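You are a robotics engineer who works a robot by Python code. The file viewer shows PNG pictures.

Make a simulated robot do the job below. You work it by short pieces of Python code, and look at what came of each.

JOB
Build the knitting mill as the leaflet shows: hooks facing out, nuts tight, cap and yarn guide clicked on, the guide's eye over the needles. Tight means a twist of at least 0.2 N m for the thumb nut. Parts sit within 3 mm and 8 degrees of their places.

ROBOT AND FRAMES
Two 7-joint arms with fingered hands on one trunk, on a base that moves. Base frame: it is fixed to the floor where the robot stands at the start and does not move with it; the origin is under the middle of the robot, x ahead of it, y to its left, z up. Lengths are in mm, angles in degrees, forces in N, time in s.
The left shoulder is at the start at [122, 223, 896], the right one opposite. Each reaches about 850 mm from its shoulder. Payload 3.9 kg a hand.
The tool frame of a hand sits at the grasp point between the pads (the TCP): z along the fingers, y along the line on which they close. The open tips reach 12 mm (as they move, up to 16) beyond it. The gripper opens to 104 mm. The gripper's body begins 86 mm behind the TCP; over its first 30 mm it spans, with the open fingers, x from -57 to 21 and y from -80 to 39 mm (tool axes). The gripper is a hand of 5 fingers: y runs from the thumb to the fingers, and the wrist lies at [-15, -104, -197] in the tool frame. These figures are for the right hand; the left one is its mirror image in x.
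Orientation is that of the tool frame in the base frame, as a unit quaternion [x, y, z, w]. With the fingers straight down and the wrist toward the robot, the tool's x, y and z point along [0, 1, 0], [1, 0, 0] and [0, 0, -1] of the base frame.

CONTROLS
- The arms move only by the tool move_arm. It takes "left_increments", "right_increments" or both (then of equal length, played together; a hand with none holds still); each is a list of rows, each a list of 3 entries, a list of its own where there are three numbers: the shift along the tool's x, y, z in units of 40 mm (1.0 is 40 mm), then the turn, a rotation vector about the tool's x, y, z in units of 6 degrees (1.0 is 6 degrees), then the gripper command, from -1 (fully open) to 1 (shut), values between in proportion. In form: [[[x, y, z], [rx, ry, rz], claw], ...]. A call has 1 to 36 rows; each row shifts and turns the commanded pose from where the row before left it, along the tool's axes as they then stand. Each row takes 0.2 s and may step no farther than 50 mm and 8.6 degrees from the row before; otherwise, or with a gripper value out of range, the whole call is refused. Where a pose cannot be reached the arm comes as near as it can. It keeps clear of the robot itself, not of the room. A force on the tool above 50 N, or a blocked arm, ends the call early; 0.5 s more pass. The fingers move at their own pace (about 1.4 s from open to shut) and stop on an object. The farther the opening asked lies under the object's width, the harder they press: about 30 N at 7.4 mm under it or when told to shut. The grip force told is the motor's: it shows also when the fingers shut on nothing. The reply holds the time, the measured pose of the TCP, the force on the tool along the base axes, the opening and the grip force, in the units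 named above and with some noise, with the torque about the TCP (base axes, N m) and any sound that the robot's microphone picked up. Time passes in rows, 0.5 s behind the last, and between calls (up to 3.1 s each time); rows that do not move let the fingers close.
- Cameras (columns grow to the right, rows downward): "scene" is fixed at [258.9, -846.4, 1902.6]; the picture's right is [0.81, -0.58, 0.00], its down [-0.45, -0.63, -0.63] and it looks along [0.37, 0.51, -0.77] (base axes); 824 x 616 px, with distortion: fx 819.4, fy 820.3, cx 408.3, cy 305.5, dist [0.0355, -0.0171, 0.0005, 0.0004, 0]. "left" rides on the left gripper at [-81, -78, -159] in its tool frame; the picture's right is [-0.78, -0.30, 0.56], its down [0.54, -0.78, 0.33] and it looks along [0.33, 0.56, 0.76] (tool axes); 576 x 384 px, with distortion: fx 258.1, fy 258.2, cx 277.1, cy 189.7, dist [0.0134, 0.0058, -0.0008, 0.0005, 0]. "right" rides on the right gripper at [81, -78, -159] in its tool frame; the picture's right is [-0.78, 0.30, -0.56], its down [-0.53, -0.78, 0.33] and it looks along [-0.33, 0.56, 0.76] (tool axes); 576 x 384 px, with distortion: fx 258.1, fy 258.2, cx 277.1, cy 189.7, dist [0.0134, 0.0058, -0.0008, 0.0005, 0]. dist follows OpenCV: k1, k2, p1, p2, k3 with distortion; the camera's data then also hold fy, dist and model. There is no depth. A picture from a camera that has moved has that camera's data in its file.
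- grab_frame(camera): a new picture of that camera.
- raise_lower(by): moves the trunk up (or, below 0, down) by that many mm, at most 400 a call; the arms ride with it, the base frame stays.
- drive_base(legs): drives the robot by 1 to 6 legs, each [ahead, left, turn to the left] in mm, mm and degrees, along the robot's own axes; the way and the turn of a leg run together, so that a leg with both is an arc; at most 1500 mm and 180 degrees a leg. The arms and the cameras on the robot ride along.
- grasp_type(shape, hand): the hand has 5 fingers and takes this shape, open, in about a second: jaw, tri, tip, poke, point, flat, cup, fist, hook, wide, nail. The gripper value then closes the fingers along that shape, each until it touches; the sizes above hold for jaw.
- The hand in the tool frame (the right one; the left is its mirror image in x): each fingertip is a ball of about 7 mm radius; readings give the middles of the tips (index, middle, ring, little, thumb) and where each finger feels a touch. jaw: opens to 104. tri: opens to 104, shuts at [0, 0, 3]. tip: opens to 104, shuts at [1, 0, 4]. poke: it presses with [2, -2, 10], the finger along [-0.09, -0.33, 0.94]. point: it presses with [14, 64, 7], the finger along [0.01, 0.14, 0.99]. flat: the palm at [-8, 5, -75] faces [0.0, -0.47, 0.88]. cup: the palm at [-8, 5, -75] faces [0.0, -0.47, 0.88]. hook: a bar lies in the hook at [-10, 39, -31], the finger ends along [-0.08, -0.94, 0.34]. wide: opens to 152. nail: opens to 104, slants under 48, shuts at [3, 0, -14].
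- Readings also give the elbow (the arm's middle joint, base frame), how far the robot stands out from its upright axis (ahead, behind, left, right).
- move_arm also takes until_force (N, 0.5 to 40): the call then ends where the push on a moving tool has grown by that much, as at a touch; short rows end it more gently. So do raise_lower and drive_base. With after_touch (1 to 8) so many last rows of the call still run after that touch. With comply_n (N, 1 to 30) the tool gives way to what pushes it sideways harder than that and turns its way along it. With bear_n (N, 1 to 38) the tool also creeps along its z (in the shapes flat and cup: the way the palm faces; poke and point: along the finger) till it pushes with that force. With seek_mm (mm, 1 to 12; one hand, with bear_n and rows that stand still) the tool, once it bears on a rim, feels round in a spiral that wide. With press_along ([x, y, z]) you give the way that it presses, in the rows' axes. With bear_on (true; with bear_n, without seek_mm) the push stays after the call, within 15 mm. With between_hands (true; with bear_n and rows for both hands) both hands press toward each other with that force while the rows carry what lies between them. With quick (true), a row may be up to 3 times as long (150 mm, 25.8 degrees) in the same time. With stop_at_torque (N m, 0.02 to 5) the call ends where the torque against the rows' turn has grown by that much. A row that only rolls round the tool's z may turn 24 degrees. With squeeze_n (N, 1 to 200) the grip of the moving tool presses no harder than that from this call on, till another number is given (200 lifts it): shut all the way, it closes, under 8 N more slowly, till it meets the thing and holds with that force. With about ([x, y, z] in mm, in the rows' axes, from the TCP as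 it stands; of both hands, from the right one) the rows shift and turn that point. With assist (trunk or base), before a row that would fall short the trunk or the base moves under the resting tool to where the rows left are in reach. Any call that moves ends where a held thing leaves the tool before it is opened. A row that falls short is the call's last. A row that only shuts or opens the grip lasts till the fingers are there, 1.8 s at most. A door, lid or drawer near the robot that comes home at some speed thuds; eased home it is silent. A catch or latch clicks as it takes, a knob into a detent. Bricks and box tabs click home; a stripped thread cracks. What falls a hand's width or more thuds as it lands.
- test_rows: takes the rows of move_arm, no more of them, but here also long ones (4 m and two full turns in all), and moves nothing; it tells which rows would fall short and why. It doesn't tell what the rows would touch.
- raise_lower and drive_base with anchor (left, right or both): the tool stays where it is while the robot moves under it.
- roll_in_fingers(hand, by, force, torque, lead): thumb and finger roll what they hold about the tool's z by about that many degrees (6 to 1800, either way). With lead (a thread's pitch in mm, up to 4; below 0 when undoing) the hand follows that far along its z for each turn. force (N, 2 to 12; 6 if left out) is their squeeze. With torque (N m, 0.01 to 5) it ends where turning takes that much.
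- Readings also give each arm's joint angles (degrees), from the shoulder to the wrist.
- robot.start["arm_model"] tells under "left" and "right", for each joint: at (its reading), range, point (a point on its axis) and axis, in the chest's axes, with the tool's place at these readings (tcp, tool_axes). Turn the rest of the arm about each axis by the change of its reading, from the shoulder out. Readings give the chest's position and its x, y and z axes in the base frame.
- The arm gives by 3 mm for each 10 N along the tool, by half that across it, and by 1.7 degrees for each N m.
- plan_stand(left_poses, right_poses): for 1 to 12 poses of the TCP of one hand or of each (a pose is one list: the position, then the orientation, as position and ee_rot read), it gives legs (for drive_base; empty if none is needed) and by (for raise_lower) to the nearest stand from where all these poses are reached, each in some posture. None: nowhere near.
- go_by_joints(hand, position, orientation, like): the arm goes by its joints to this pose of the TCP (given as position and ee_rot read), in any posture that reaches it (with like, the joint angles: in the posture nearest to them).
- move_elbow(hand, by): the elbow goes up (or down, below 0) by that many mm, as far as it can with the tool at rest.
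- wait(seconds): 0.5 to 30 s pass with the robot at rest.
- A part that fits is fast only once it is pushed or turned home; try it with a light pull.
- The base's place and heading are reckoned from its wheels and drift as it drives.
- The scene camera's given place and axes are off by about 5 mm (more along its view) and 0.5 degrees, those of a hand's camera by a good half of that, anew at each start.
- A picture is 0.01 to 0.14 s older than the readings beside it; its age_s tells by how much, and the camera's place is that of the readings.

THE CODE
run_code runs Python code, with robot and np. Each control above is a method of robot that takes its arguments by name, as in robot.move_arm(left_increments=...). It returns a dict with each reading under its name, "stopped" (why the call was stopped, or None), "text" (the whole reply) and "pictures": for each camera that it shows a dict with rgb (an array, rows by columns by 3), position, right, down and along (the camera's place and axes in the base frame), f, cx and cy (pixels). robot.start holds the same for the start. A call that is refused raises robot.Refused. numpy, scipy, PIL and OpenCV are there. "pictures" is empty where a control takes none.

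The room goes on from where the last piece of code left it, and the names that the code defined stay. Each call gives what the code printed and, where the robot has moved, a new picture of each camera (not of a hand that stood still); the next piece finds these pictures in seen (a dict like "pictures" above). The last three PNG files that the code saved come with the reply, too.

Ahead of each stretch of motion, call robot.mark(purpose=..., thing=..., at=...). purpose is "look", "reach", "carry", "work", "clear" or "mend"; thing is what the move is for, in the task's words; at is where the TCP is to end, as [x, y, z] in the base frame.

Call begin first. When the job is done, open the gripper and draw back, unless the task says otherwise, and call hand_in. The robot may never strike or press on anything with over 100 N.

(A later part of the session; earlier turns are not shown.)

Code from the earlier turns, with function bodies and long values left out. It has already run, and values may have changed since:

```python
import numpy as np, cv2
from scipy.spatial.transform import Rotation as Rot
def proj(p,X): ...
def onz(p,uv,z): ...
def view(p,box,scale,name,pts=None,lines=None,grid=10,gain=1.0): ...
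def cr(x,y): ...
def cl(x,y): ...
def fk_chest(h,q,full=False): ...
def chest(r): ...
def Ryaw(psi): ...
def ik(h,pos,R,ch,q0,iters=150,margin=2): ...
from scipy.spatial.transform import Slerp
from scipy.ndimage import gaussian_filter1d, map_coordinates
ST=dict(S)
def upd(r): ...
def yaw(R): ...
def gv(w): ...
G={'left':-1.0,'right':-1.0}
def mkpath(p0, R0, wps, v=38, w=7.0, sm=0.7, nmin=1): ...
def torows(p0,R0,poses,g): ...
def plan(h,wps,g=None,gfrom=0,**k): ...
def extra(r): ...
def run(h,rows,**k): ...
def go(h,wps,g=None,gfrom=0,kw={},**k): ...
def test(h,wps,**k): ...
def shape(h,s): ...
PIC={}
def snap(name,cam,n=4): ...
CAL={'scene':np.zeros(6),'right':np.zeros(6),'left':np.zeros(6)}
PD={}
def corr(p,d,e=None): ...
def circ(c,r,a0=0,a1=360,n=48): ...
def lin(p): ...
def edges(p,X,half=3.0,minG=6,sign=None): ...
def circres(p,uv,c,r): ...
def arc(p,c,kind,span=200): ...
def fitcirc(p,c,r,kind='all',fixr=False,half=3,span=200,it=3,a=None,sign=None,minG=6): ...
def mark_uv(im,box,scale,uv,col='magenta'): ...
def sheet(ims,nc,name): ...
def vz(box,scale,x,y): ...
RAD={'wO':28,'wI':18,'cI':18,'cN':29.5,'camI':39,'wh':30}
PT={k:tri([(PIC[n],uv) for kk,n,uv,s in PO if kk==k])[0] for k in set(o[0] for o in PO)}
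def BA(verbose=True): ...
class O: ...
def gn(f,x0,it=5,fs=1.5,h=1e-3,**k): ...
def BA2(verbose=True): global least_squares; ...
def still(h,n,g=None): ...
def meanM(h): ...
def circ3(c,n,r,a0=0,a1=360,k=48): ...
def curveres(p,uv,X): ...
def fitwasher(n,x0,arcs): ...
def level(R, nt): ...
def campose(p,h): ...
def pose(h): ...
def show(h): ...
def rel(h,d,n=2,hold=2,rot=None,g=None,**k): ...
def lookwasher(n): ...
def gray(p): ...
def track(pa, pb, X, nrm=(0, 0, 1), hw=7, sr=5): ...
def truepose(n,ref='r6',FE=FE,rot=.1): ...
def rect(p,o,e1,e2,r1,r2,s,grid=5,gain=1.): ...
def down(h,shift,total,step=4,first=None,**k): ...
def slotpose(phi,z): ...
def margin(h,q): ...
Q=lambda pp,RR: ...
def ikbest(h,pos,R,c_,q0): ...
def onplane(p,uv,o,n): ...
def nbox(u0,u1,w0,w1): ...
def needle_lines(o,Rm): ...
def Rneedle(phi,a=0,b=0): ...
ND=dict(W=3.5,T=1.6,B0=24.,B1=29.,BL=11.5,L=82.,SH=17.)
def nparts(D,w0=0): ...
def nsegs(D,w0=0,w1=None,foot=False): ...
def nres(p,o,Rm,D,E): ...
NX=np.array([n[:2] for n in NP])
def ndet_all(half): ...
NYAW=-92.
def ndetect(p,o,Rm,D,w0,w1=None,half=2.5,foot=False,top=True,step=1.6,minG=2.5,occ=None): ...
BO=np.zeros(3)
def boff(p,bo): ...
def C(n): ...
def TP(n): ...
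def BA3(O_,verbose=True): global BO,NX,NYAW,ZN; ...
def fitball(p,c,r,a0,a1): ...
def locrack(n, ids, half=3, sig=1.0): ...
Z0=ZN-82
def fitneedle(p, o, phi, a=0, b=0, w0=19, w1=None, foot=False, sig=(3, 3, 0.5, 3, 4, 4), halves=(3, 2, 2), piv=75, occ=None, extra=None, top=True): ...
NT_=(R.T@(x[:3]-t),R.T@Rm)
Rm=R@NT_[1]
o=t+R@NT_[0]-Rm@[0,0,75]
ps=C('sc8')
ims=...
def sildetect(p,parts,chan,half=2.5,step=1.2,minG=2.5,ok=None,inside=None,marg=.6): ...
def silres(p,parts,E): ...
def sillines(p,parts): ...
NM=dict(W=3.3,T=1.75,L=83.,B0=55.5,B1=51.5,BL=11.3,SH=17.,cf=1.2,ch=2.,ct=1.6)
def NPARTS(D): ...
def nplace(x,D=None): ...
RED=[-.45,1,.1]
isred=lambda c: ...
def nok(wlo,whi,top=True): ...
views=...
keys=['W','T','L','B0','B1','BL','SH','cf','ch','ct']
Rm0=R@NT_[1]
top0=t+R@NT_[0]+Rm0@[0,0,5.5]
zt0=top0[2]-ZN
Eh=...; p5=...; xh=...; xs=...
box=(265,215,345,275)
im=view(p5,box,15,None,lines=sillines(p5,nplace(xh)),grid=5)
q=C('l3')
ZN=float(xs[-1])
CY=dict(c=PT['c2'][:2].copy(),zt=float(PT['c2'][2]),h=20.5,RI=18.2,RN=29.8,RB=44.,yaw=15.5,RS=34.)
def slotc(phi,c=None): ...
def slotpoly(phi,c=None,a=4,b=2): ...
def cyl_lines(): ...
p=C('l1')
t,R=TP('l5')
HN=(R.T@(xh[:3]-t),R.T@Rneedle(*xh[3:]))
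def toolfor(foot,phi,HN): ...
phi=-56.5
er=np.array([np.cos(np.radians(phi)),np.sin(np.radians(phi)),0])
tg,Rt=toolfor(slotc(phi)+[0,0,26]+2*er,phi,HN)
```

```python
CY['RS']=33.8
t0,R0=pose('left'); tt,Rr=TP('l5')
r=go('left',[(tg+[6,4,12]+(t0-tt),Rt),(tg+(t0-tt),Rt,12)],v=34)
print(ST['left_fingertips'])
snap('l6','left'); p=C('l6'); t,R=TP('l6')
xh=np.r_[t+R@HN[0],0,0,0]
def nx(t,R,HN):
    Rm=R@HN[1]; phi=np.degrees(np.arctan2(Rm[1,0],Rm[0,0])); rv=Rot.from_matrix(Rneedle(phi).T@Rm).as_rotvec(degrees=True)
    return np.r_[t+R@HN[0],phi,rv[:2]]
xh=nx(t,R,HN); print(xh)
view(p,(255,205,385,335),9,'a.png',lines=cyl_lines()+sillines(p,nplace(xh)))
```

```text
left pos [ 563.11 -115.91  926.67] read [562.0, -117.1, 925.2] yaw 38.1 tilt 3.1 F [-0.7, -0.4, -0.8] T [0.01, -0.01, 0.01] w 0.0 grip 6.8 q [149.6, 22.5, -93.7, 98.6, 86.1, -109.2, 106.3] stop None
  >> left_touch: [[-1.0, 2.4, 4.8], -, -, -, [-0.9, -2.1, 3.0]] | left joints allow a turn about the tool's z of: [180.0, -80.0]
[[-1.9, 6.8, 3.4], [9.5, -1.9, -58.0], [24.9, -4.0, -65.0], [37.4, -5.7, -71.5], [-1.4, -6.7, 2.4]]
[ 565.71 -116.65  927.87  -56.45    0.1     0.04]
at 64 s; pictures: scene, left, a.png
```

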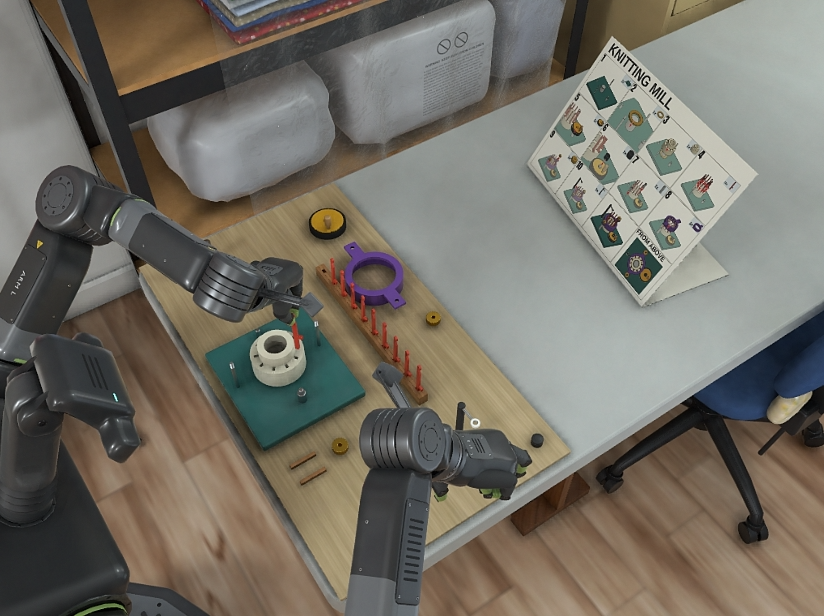

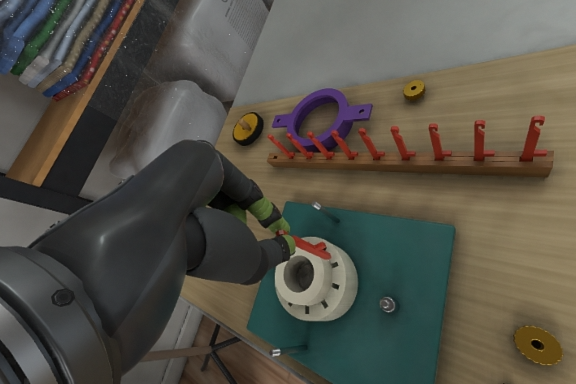

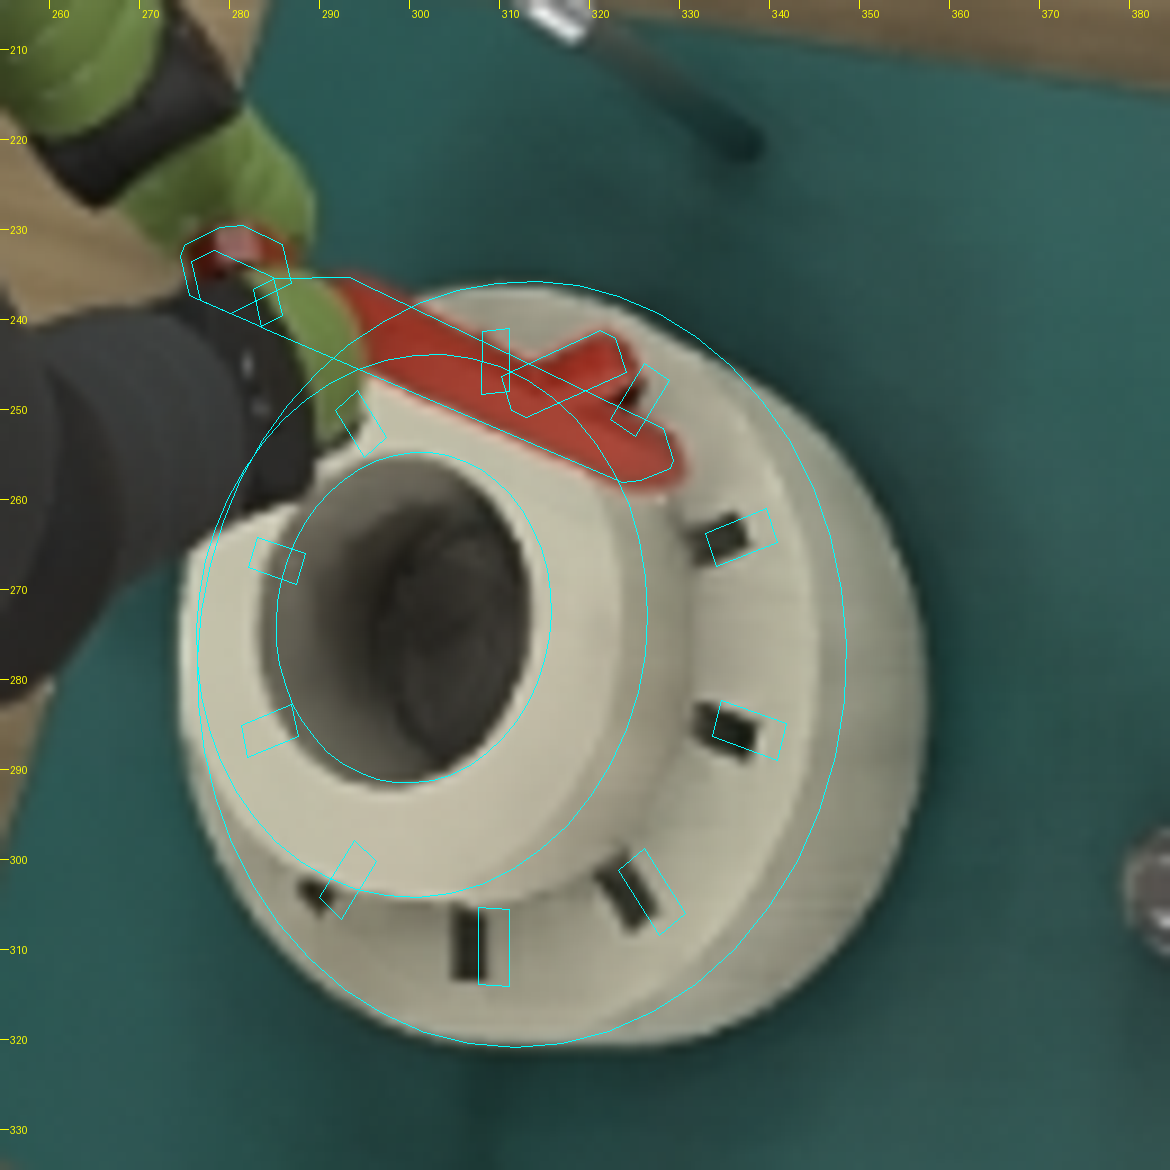

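```python
def hidden_by_neck(p,X):
    v=p['position']-X; s=(CY['zt']-X[2])/v[2]; Y=X+s*v
    return np.linalg.norm(Y[:2]-CY['c'])<CY['RN']+1.2
def whiteish(c): return c[1]>75 and c[0]>.92*c[1] and c[0]<1.2*c[1] and c[2]>.7*c[1]
def pix(p,u):
    H,W=p['rgb'].shape[:2]; return p['rgb'][int(np.clip(round(u[1]),0,H-1)),int(np.clip(round(u[0]),0,W-1))].astype(float)
def nearbad(p,u,r=2):
    a=p['rgb'][max(0,int(u[1])-r):int(u[1])+r+2,max(0,int(u[0])-r):int(u[0])+r+2].astype(float)
    return a.size==0 or ((a[...,0]>1.45*a[...,1])&(a[...,0]>50)).any() or ((a[...,1]>1.15*a[...,0])&(a[...,1]>1.5*a[...,2])&(a[...,1]>50)).any()
def handmask(p,u): # left camera: the hand fills the picture's left part
    return u[0]<296 and u[1]<300 and (u[1]<262+(290-u[0])*.6)
def cyl_detect(p,half,filled=()):
    c=CY['c']; out={}
    for k,z,r_,aa in(('I',CY['zt'],CY['RI'],(0,355)),('N',CY['zt'],CY['RN'],arc(p,c,'near',150)),('B',CY['zt']-CY['h'],CY['RB'],(0,355))):
        X=circ(np.r_[c,z],r_,*aa,n=60)
        E=edges(p,X,half,minG=3)
        if k=='B': E=np.array([u for u in E if not hidden_by_neck(p,onz(p,u,z))]).reshape(-1,2)
        out[k]=np.array([u for u in E if not nearbad(p,u) and not(p['cam']=='left' and handmask(p,u))]).reshape(-1,2)
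    SL=[]
    for k in range(10):
        if k in filled: continue
        ph=CY['yaw']+36*k; poly=slotpoly(ph,a=3.85,b=2.05)
        def ok(kk,i0,i1,f,u):
            if {i0,i1}=={0,3}: return False
            X=poly[i0]*(1-f)+poly[i1]*f
            return np.linalg.norm(X[:2]-c)>32 and not hidden_by_neck(p,X) and not nearbad(p,u) and not(p['cam']=='left' and handmask(p,u))
        E=sildetect(p,[poly],[.33,.34,.33],min(half,2.),step=.8,minG=10,ok=ok,marg=1.)
        if len(E)>2: SL.append((k,E))
    return out,SL
def blob(p,X,r=4):
    u=proj(p,X)[0]; H,W=p['rgb'].shape[:2]
    if not(r+4<u[0]<W-r-4 and r+4<u[1]<H-r-4): return None
    g=gray(p)
    for it in range(3):
        xx,yy=np.meshgrid(np.arange(int(u[0])-r,int(u[0])+r+2),np.arange(int(u[1])-r,int(u[1])+r+2)); m=(xx-u[0])**2+(yy-u[1])**2<=r*r
        a=g[yy,xx]; hi=np.percentile(a[m],75); lo=a[m].min()
        if hi-lo<25: return None
        w=np.clip((hi+lo)/2+.15*(hi-lo)-a,0,.4*(hi-lo))*m; u=np.array([(w*xx).sum(),(w*yy).sum()])/w.sum()
        if not(r+2<u[0]<W-r-3 and r+2<u[1]<H-r-3): return None
    return u
RACK=list(range(1,10))
def loccyl(n,filled=(),fitgeo=False,verbose=True):
    PD[n]=np.zeros(6); pb=corr(boff(PIC[n],BO),CAL[PIC[n]['cam']]); y0=CY['yaw']; c0=PT['c2'][:2]
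    for it,hf in enumerate((4.5,3,2,1.5)):
        p=C(n); Ec,SL=cyl_detect(p,hf,filled)
        if it==0: SL=[]
        Os=[(i,sildetect(p,nplace(np.r_[NX[i],ZN,NYAW,0,0]),RED,min(hf,3),ok=nok(-61,0),inside=isred,step=2.5)) for i in RACK] if it>0 else []
        Os=[(i,E) for i,E in Os if len(E)>8]
        Bs=[(k,blob(p,PT[k],4 if k=='nutA' else 6)) for k in('nutA','nB')] if it>0 else []; Bs=[(k,u) for k,u in Bs if u is not None and np.linalg.norm(u-proj(p,PT[k])[0])<3 and not(PIC[n]['cam']=='left' and u[0]<300 and u[1]>135)]
        def f(x):
            q=corr(pb,x[:6]); c=x[6:8]; zs=CY['zt']-CY['h']; old=CY['RS']; Rr=[]
            for k,z,r_,b in(('I',CY['zt'],CY['RI'],x[9]),('N',CY['zt'],CY['RN'],x[10]),('B',zs,CY['RB'],x[11])):
                if len(Ec[k])>3: Rr.append(circres(q,Ec[k],np.r_[c,z],r_+b)/.45)
            for k,E in SL: Rr.append((silres(q,[slotpoly(x[8]+36*k,c,3.85,2.05)],E)-x[12])/.3)
            for i,E in Os: Rr.append((silres(q,nplace(np.r_[NX[i],ZN,NYAW,0,0]),E)-.15)/1.2)
            for k,u in Bs: Rr.append((proj(q,PT[k])[0]-u)/.5)
            return np.concatenate(Rr+[x[:3]/1.1,x[3:6]/.12,(c-c0)/.5,[(x[8]-y0)/5],x[9:13]/.2])
        o=gn(f,np.r_[PD[n],CY['c'],CY['yaw'],0,0,0,0],it=3,fs=1.); PD[n]=o.x[:6]; CY['c']=o.x[6:8]; CY['yaw']=o.x[8]
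    if verbose: print(n,'pd',o.x[:6],'c',o.x[6:8],'yaw %.2f'%o.x[8],'bias',o.x[9:],'slots',[(k,len(E)) for k,E in SL],'needles',len(Os),[k for k,u in Bs],'res %.2f'%np.median(abs(o.fun)))
    return Ec,SL
def fitheld(n,HN,wlo=-99,ztool=None):
    p=C(n); t,R=TP(n); x0=nx(t,R,HN); x=x0.copy(); zt=HN[0][2] if ztool is None else ztool
    for hf in(4,2.5,1.5,1.5):
        E=sildetect(p,nplace(x),RED,hf,ok=nok(wlo,-17),inside=isred,step=1.)
        f=lambda x:np.r_[(silres(p,nplace(x),E)-.15)/.3,((R.T@(x[:3]-t))[2]-zt)/.1,(x[:2]-x0[:2])/2,(x[3:]-x0[3:])/[5,3,3]]
        o=gn(f,x,it=3,fs=1.); x=o.x
    return x,(R.T@(x[:3]-t),R.T@Rneedle(*x[3:])),E,np.median(abs(o.fun))*.3
def foot(x): return x[:3]-Rneedle(*x[3:])[:,2]*NM['L']
def report(n,k,HN,filled=(),name='a.png',wlo=-99):
    Ec,SL=loccyl(n,filled); x,H2,E,res=fitheld(n,HN,wlo); phi=CY['yaw']+36*k; phi=x[3]+(phi-x[3]+180)%360-180
    off=Rneedle(phi).T@(foot(x)-slotc(phi)); print('slot %.1f'%phi,'needle',x,'n',len(E),'res %.2f'%res,'top in tool',H2[0],'\n  foot-slot (out,tang,up)',off)
    p=C(n); u=proj(p,slotc(phi))[0]; box=(int(u[0])-62,int(u[1])-45,int(u[0])+28,int(u[1])+35)
    im=view(p,box,8,None,lines=cyl_lines()+sillines(p,nplace(x))); mark_uv(im,box,8,np.concatenate([E[:,2:4]]+[e[:,2:4] for _,e in SL]+list(Ec.values())),'yellow')
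    sheet([im,view(p,box,8,None)],2,name)
    return x,H2,phi,off
x,HN2,phi,off=report('l6',-2,HN)
snap('sc9','scene',8); ps=C('sc9'); view(ps,(270,305,320,375),12,'b.png',lines=sillines(ps,nplace(x))+cyl_lines(),grid=5)
```

```text
l6 pd [ 0.55 -1.91 -0.99  0.2  -0.37  0.09] c [543.39 -88.86] yaw 15.40 bias [ 0.16 -0.04 -0.19  0.16] slots [(5, 13), (6, 14), (7, 12), (8, 12)] needles 9 ['nutA', 'nB'] res 0.30
slot -56.6 needle [ 567.36 -119.14  928.1   -51.83   -1.14   -0.5 ] n 89 res 0.10 top in tool [-1.47  2.07 -1.07] 
  foot-slot (out,tang,up) [ 5.55  1.72 25.43]
at 64 s; pictures: a.png, b.png
```

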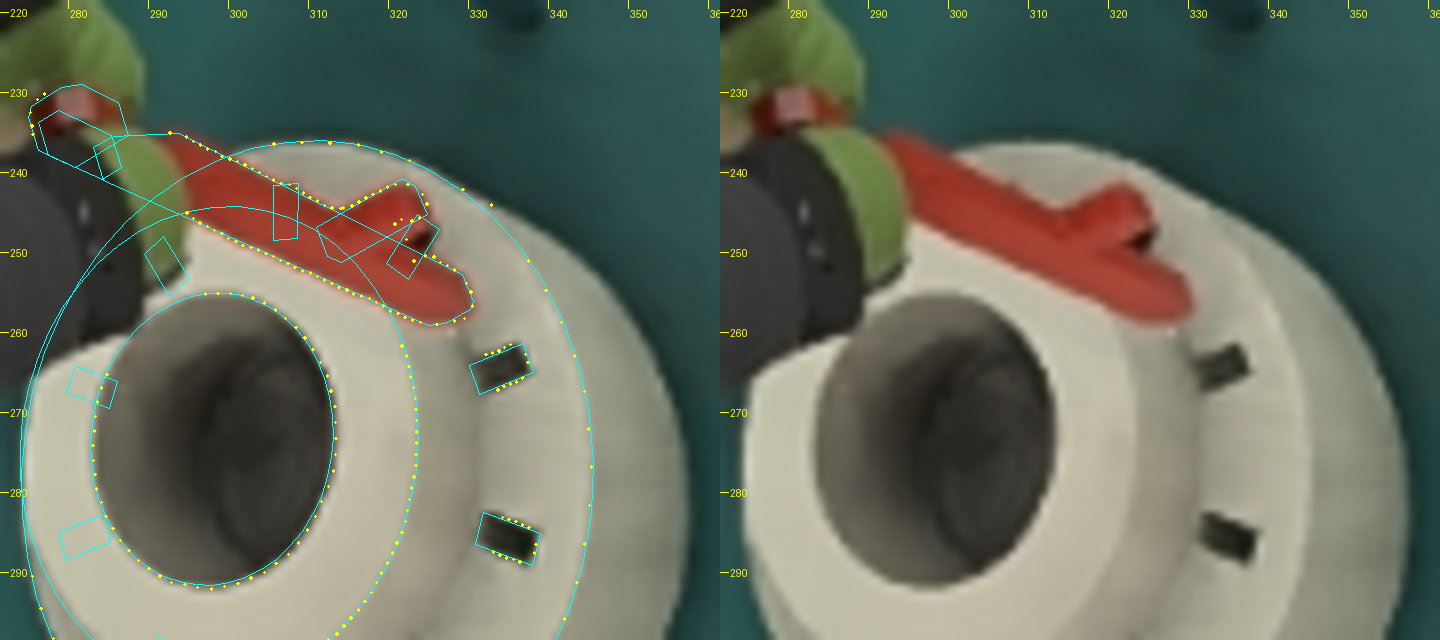

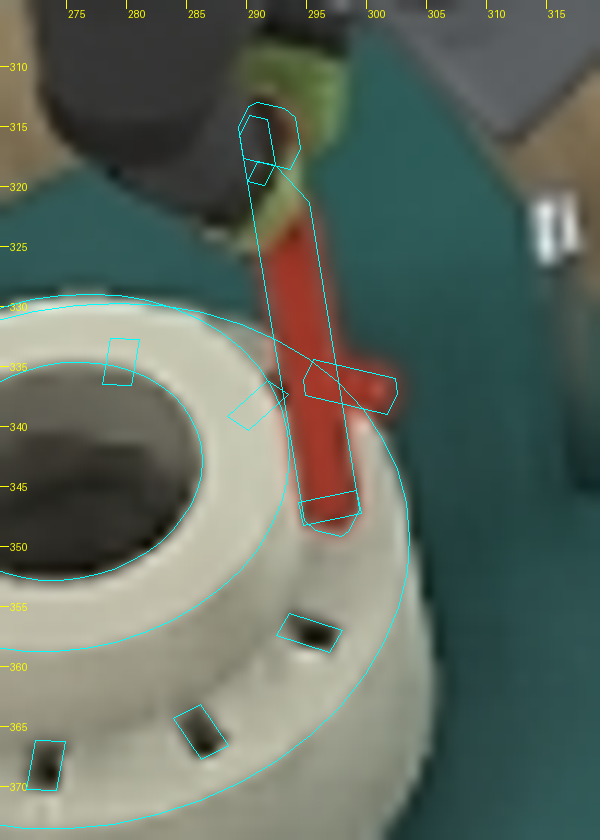

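```python
def footmove(n,x,H2,phi,offs,v=9,hold=0,rot=1.0,**k):
    # rows that take the needle's foot through offsets (out,tang,up) from the slot, measured in picture n
    t,R=TP(n); Rs=Rneedle(phi); Rt=Rs@H2[1].T
    Rt=Slerp([0,1],Rot.from_matrix([R,Rt]))(rot).as_matrix()
    ft=R.T@(foot(x)-t); wps=[(slotc(phi)+Rs@np.array(o,float),Rt) for o in offs]
    ps=mkpath(t+R@ft,R,wps,v=v,w=3.,sm=.5); ps=[(pp-RR@ft,RR) for pp,RR in ps]
    return run('left',torows(t,R,ps,G['left'])+still('left',hold),**k)
r=footmove('l6',x,HN2,phi,[(2.5,0,14),(.3,0,3)])
snap('l7','left'); x,HN2,phi,off=report('l7',-2,HN2)
snap('sc9','scene',8); ps=C('sc9'); view(ps,(270,305,320,375),12,'b.png',lines=sillines(ps,nplace(x))+cyl_lines(),grid=5)
```

```text
left pos [ 557.54 -114.87  903.82] read [556.2, -112.8, 902.2] yaw 33.4 tilt 4.2 F [0.1, -0.2, -0.5] T [0.0, 0.01, 0.0] w 0.0 grip 7.1 q [151.2, 24.4, -98.1, 104.6, 85.8, -103.6, 106.2] stop None
  >> left_touch: [[-1.8, 1.9, 4.5], -, -, -, [-1.2, -2.2, 2.3]] | left joints allow a turn about the tool's z of: [200.0, -100.0]
l7 pd [-0.21 -2.84 -0.27  0.25 -0.2   0.05] c [543.43 -88.95] yaw 15.31 bias [ 0.34  0.07 -0.1   0.2 ] slots [(4, 6), (5, 16), (6, 16), (7, 15)] needles 9 ['nutA', 'nB'] res 0.29
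slot -56.7 needle [ 562.11 -117.13  905.81  -60.1    -0.33   -0.22] n 77 res 0.09 top in tool [-1.55  1.89 -1.07] 
  foot-slot (out,tang,up) [ 0.31 -0.38  3.12]
at 65 s; pictures: scene, left, a.png, b.png
```

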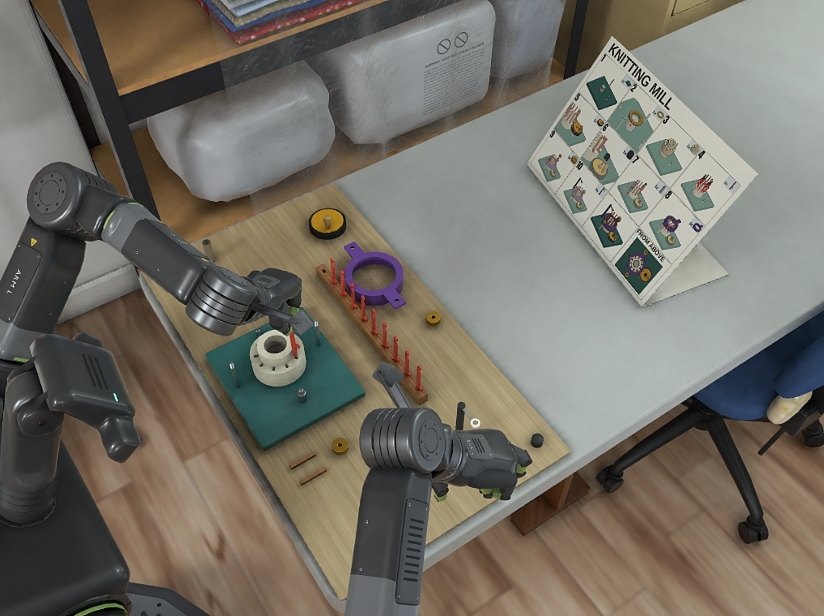

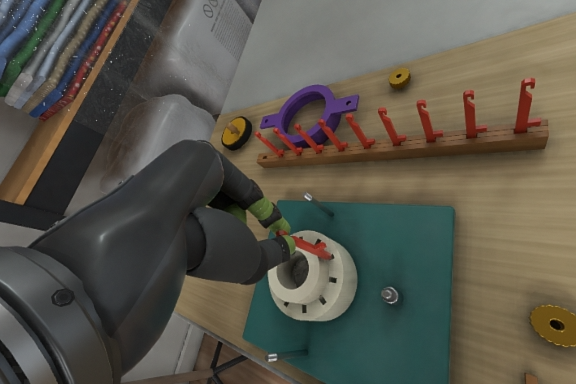

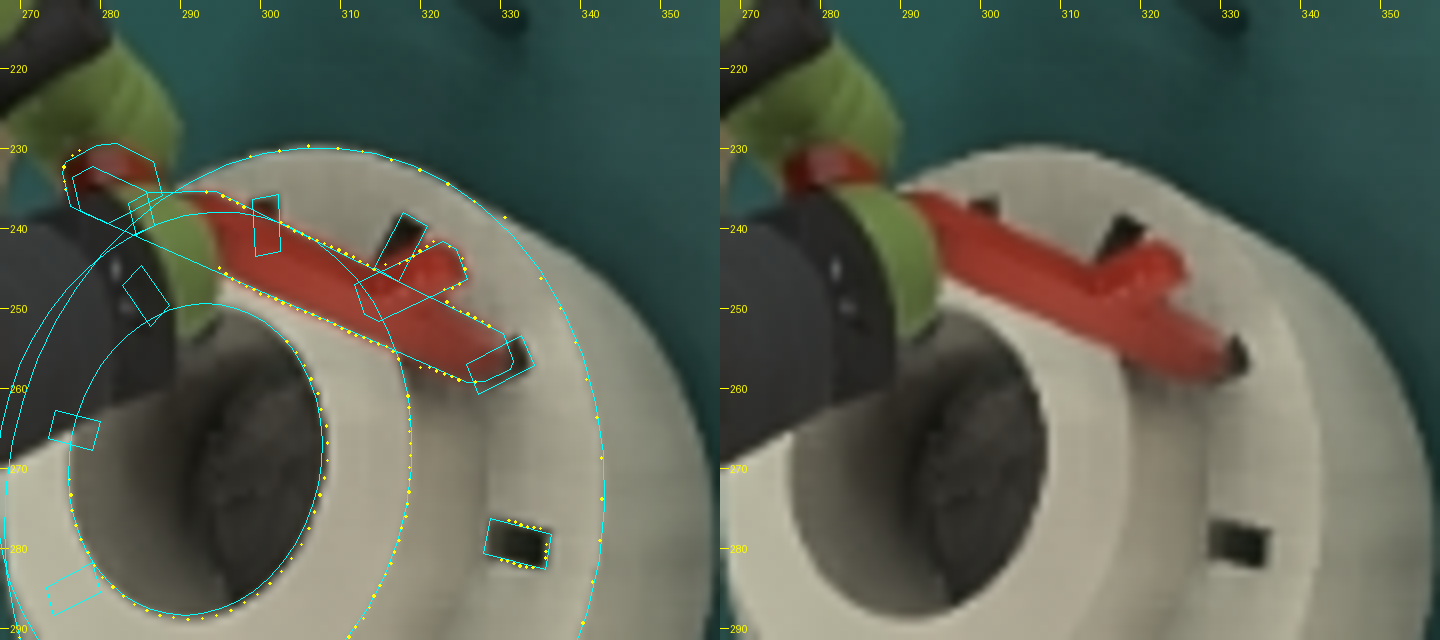

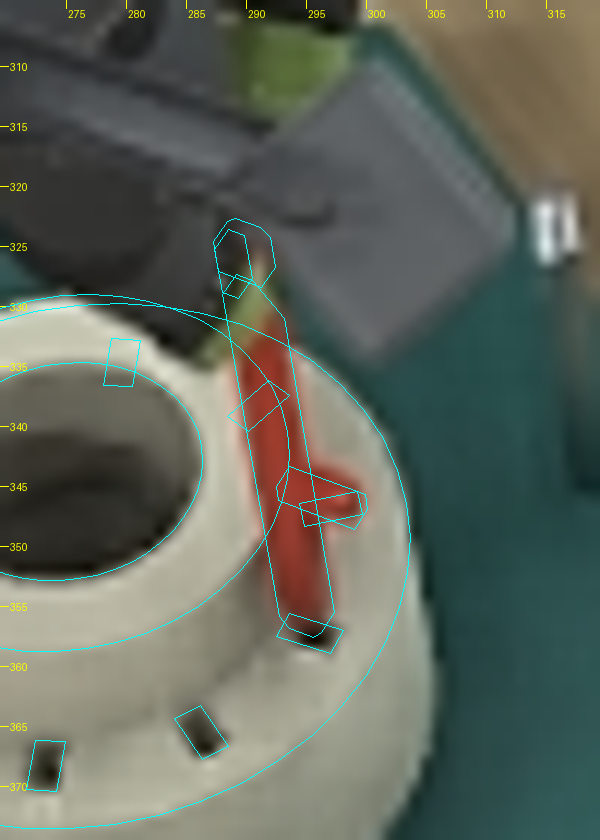

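```python
r=footmove('l7',x,HN2,phi,[(.1,0,2),(.1,0,-9)],v=3,rot=.5,until_force=2.5)
snap('l8','left'); x,HN3,phi,off=report('l8',-2,HN2,wlo=-72)
snap('sc9','scene',8); ps=C('sc9'); view(ps,(270,305,320,375),12,'b.png',lines=sillines(ps,nplace(x))+cyl_lines(),grid=5)
```

```text
left pos [ 556.52 -114.68  892.21] read [555.9, -113.5, 890.5] yaw 35.0 tilt 4.3 F [0.6, 0.1, -0.6] T [0.02, 0.01, 0.0] w 0.0 grip 6.6 q [150.2, 24.0, -98.7, 105.3, 85.4, -104.0, 108.8] stop None
  >> left_touch: [[-2.6, 2.2, 4.1], -, -, -, [-0.4, -2.1, 2.3]] | left joints allow a turn about the tool's z of: [210.0, -100.0]
l8 pd [-0.16 -3.86  0.38  0.4  -0.26  0.05] c [543.48 -88.97] yaw 15.39 bias [ 0.33  0.2  -0.1   0.2 ] slots [(4, 6), (5, 14), (6, 16), (7, 15), (9, 11)] needles 9 ['nutA', 'nB'] res 0.30
slot -56.6 needle [ 561.54 -116.87  893.83  -60.73    1.13    0.76] n 66 res 0.11 top in tool [-1.54  1.53 -1.07] 
  foot-slot (out,tang,up) [-1.57  1.47 -8.84]
at 66 s; pictures: scene, left, a.png, b.png
```

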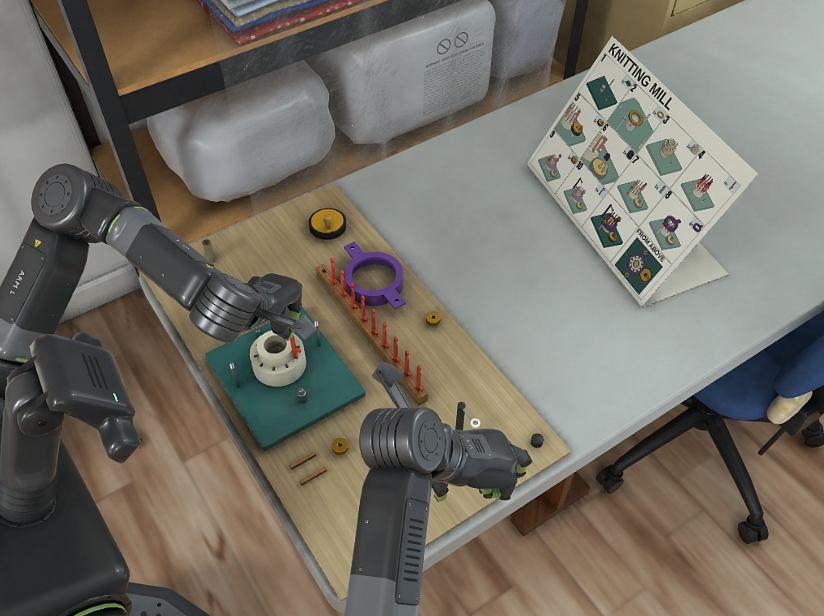

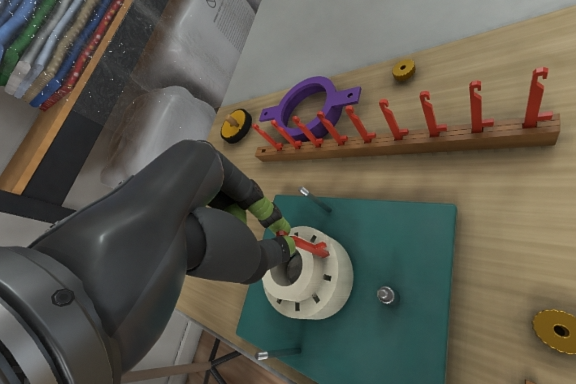

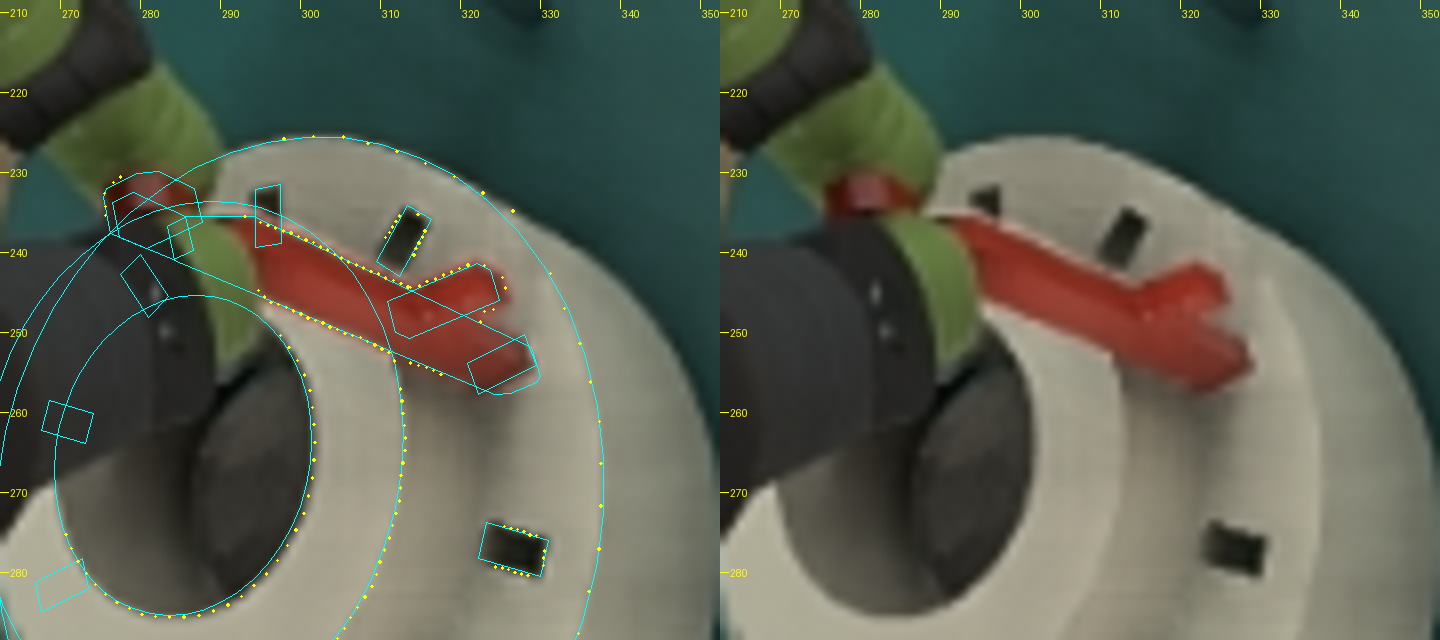

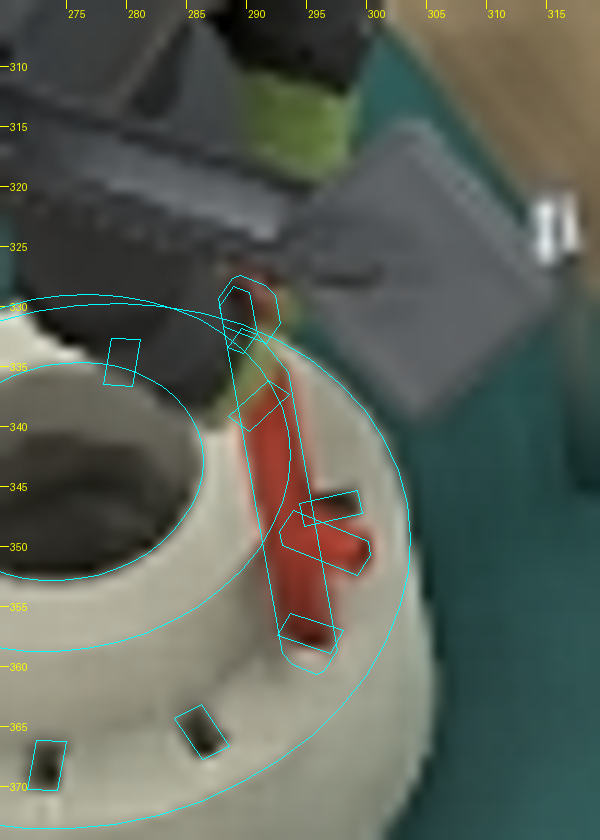

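```python
r=down('left',[0,0],22,step=3.2,until_force=2.)
snap('l9','left'); x,HN3,phi,off=report('l9',-2,HN2,wlo=-56)
```

```text
left pos [ 556.78 -114.63  870.84] read [556.6, -114.6, 869.3] yaw 35.0 tilt 4.3 F [-0.2, -0.4, 1.6] T [0.04, 0.04, 0.01] w 0.0 grip 7.1 q [148.2, 24.2, -99.5, 107.3, 83.8, -103.2, 111.1] stop stopped in row 7 (left hand): the force on the tool changed by as much as was asked; the commanded pose now lies on the row's line, as far along as the tool got
  >> left_touch: [[-2.5, 2.0, 3.8], -, -, -, [-1.4, -2.0, 4.2]] | left joints allow a turn about the tool's z of: [240.0, -100.0] | stopped in row 7 (left hand): the force on the tool changed by as much as was asked; the commanded pose now lies on the row's line, as far along as the tool got
   went [  0.26   0.05 -21.36]
l9 pd [-0.45 -3.55 -0.32  0.4  -0.26 -0.04] c [543.33 -88.92] yaw 15.48 bias [ 0.4   0.2  -0.14  0.17] slots [(4, 7), (5, 16), (6, 15), (7, 15), (9, 13)] needles 9 ['nutA'] res 0.32
slot -56.5 needle [ 561.53 -116.68  873.07  -57.52    0.73    0.26] n 53 res 0.16 top in tool [-1.47  1.99 -1.08] 
  foot-slot (out,tang,up) [ -0.98   0.94 -29.62]
at 69 s; pictures: scene, left, a.png
```

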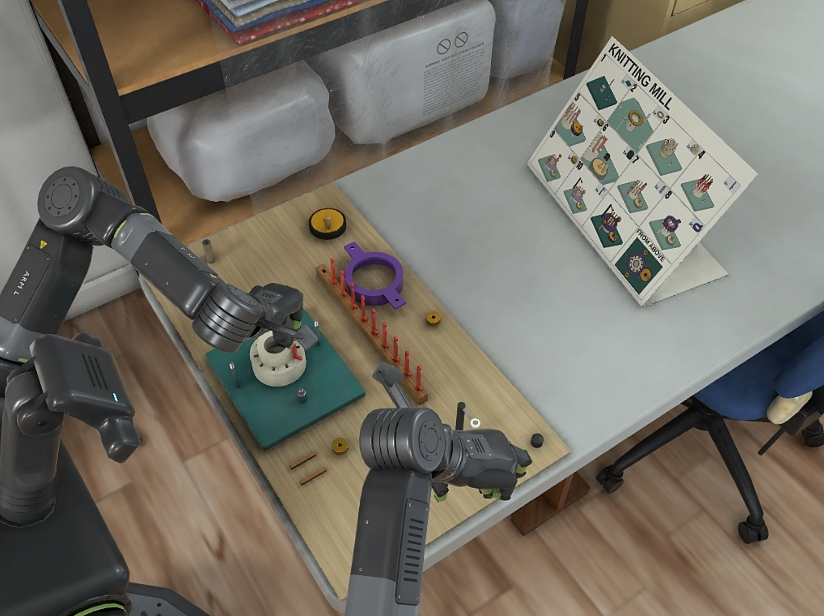

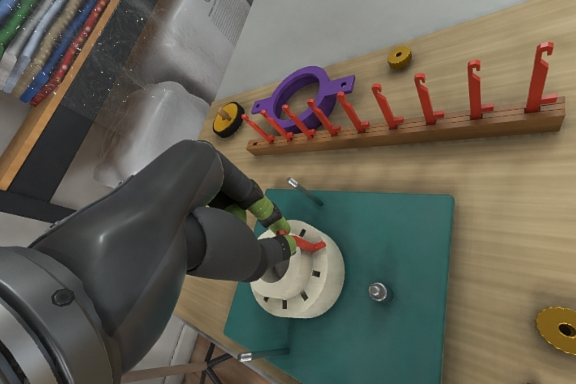

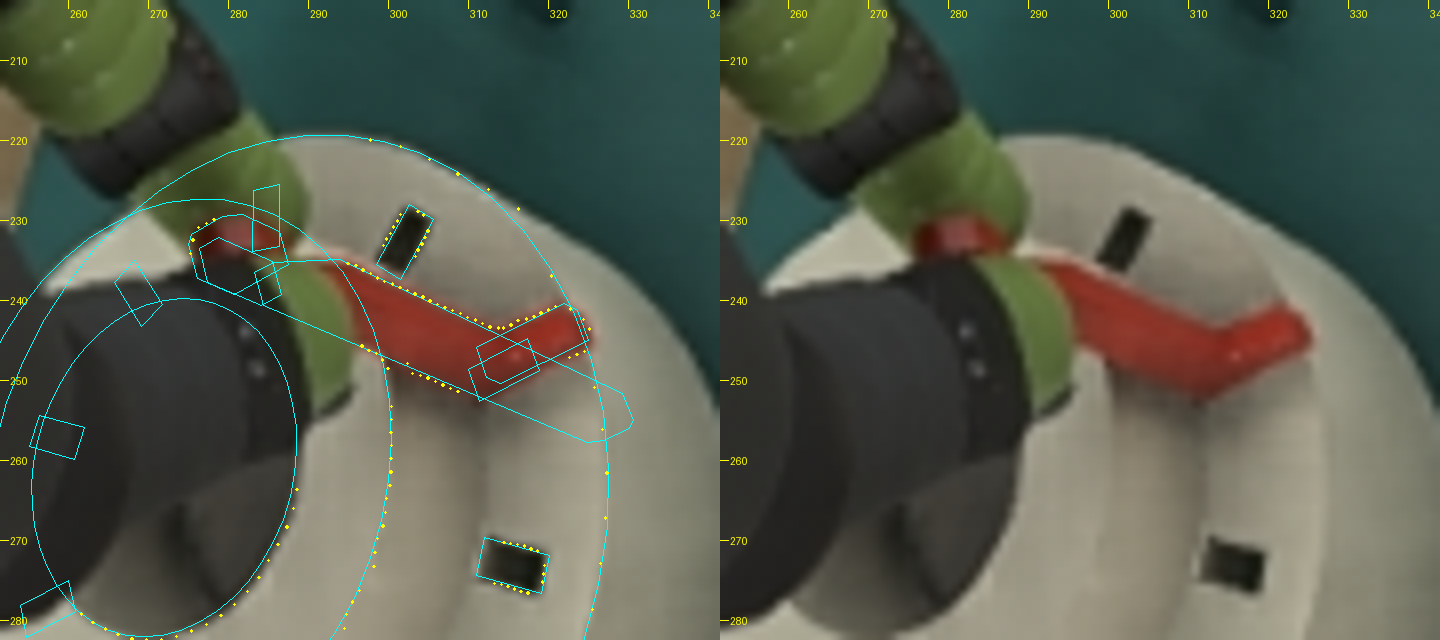

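```python
NM.update(B1=50.8,BL=11.7,T=1.85)
DAT=[]
def enc(h):
    t,R=pose(h); return (t+np.array(ST[h+'_position']))/2,R
def learn(n):
    h=PIC[n]['cam']; DAT.append((h,TP(n)[1],TP(n)[0]-enc(h)[0]))
DAT+= [('left',Ryaw(-2.6),np.array(d)) for d in[(2.4,-1.8,2.1),(2.1,-1.2,1.9),(1.6,-.7,1.5)]]+[('left',Ryaw(35),np.array(d)) for d in[(4.3,-3.1,1.6),(3.8,-2.6,1.1)]]; learn('l9')
def delta(h,R):
    D=[(Rr,d) for hh,Rr,d in DAT if hh==h]
    if not D: return np.array([1.5,.5,0])
    w=np.array([np.exp(-((yaw(Rr)-yaw(R)+180)%360-180)**2/(2*22**2))+1e-3 for Rr,d in D]); return (w[:,None]*np.array([d for _,d in D])).sum(0)/w.sum()
def fly(h,wps,g=None,gfrom=0,pre=(),kw={},ref=None,**k):
    # way points in true coordinates; ref = a located picture taken at the present pose
    t0,R0=enc(h); d0=(TP(ref)[0]-t0) if ref else delta(h,R0); W=[]; Rl=R0
    for wp in wps:
        Rl=wp[1] if wp[1] is not None else Rl
        near=np.linalg.norm((np.array(wp[0])-t0-d0)[:2])<15 and abs((yaw(Rl)-yaw(R0)+180)%360-180)<10
        W.append((np.array(wp[0],float)-(d0 if near else delta(h,Rl)),Rl)+tuple(wp[2:]))
    ps=mkpath(t0,R0,W,**k); gs=[G[h] if (g is None or i<gfrom) else g for i in range(len(ps))]
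    rows=list(pre)+torows(t0,R0,ps,gs)
    for i in range(0,len(rows),36):
        tr=robot.test_rows(**{h+'_increments':rows[i:i+36]})
        if 'every row is in reach' not in tr['text']: print(tr['text']); raise RuntimeError('out of reach')
        r=run(h,rows[i:i+36],**kw)
    return r
FILLED=[]   # slot indices (mod 10) that hold a needle
def nseat(k): ph=CY['yaw']+36*k; return np.r_[slotc(ph)[:2],CY['zt']-CY['h']+55,ph,0,0]
def locrack(n,half=4):
    PD[n]=np.zeros(6); pb=corr(boff(PIC[n],BO),CAL[PIC[n]['cam']])
    for hf in(half,3,2,1.5):
        p=C(n); Os=[(i,sildetect(p,nplace(np.r_[NX[i],ZN,NYAW,0,0]),RED,hf,ok=nok(-61,0),inside=isred,step=1.6)) for i in RACK]; Os=[(i,E) for i,E in Os if len(E)>5]
        Bs=[(k,blob(p,PT[k],5 if k=='nutA' else 8)) for k in('nutA','nB')]; Bs=[(k,u) for k,u in Bs if u is not None and np.linalg.norm(u-proj(p,PT[k])[0])<hf+1 and not(u[0]<300 and u[1]>135)]
        Ec=edges(p,circ(PT['cam'],RAD['camI'],n=60),hf); Ec=np.array([u for u in Ec if not nearbad(p,u) and not(u[0]<300 and u[1]>135)]).reshape(-1,2)
        def f(x):
            q=corr(pb,x); return np.concatenate([(silres(q,nplace(np.r_[NX[i],ZN,NYAW,0,0]),E)-.1)/.7 for i,E in Os]+[(proj(q,PT[k])[0]-u)/.4 for k,u in Bs]+([circres(q,Ec,PT['cam'],RAD['camI'])/.7] if len(Ec)>8 else [])+[x[:3]/1.2,x[3:]/.12])
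        o=gn(f,PD[n],it=3,fs=1.); PD[n]=o.x
    print(n,'pd',o.x,'needles',[(i,len(E)) for i,E in Os],[k for k,u in Bs],len(Ec),'res %.2f'%np.median(abs(o.fun)))
PINT=np.array([-1.0,1.2,-1.5])   # where the needle's top should lie in the tool frame
cnt=[10]
def newpic(h):
    cnt[0]+=1; n='%s_%d'%(h[0],cnt[0]); snap(n,h); return n
def topick(i,ref,first=True):
    Rg=Ryaw(-2.6); tg=np.r_[NX[i],ZN]-Rg@PINT; t,R=TP(ref)
    robot.mark(purpose='clear',thing='needle %d'%i,at=(t+[0,0,30]).tolist())
    r=run('left',still('left',1,gv(8)))
    robot.mark(purpose='reach',thing='needle %d'%(i+1),at=tg.tolist())
    fly('left',[(np.r_[t[:2],t[2]+8],R,8),(np.r_[t[:2],905],R),(tg+[-25,0,52],Rg),(tg+[0,0,22],Rg),(tg,Rg,11)],g=gv(17),gfrom=3,ref=ref,v=36)
    return lookpick(i)
def lookpick(i):
    n=newpic('left'); locrack(n); learn(n); t,R=TP(n); p=C(n); print('needle top in tool',R.T@(np.r_[NX[i],ZN]-t),ST['left_fingertips'][0],ST['left_fingertips'][4])
    view(p,(250,190,380,280),7,'a.png',lines=sum([sillines(p,nplace(np.r_[NX[j],ZN,NYAW,0,0])) for j in RACK[:3]],[])); return n
FILLED.append(8)
n=topick(1,'l9')
snap('sc9','scene',6); ps=C('sc9'); view(ps,(240,305,330,395),8,'b.png',lines=sillines(ps,nplace(nseat(8))))
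```

```text
left pos [ 556.79 -114.61  870.36] read [556.6, -114.6, 868.8] yaw 35.0 tilt 4.3 F [-0.2, 0.7, 0.2] T [0.02, 0.01, 0.02] w 5.8 grip 0.0 q [148.1, 24.2, -99.5, 107.4, 83.8, -103.2, 111.2] stop None
  >> left_mean force: [0.01, -0.24, 0.66] | right_mean force: [-0.02, -0.17, 0.21] | left joints allow a turn about the tool's z of: [240.0, -100.0]
left pos [710.2   12.45 840.75] read [708.8, 11.1, 838.5] yaw -2.7 tilt 0.1 F [-0.3, 0.0, 0.1] T [0.01, 0.01, 0.0] w 13.0 grip 0.0 q [134.9, 41.8, -97.2, 82.2, 81.4, -69.7, 40.4] stop None
  >> left joints allow a turn about the tool's z of: [80.0, -110.0]
l_11 pd [-0.19  0.16  0.22 -0.74  0.18  0.52] needles [(1, 50), (2, 50), (3, 47), (4, 55), (5, 67), (6, 94)] ['nutA'] 21 res 0.34
needle top in tool [-1.06  0.46 -2.94] [0.2, 14.9, 5.1] [-0.5, -16.7, 3.3]
at 73 s; pictures: scene, left, a.png, b.png
```

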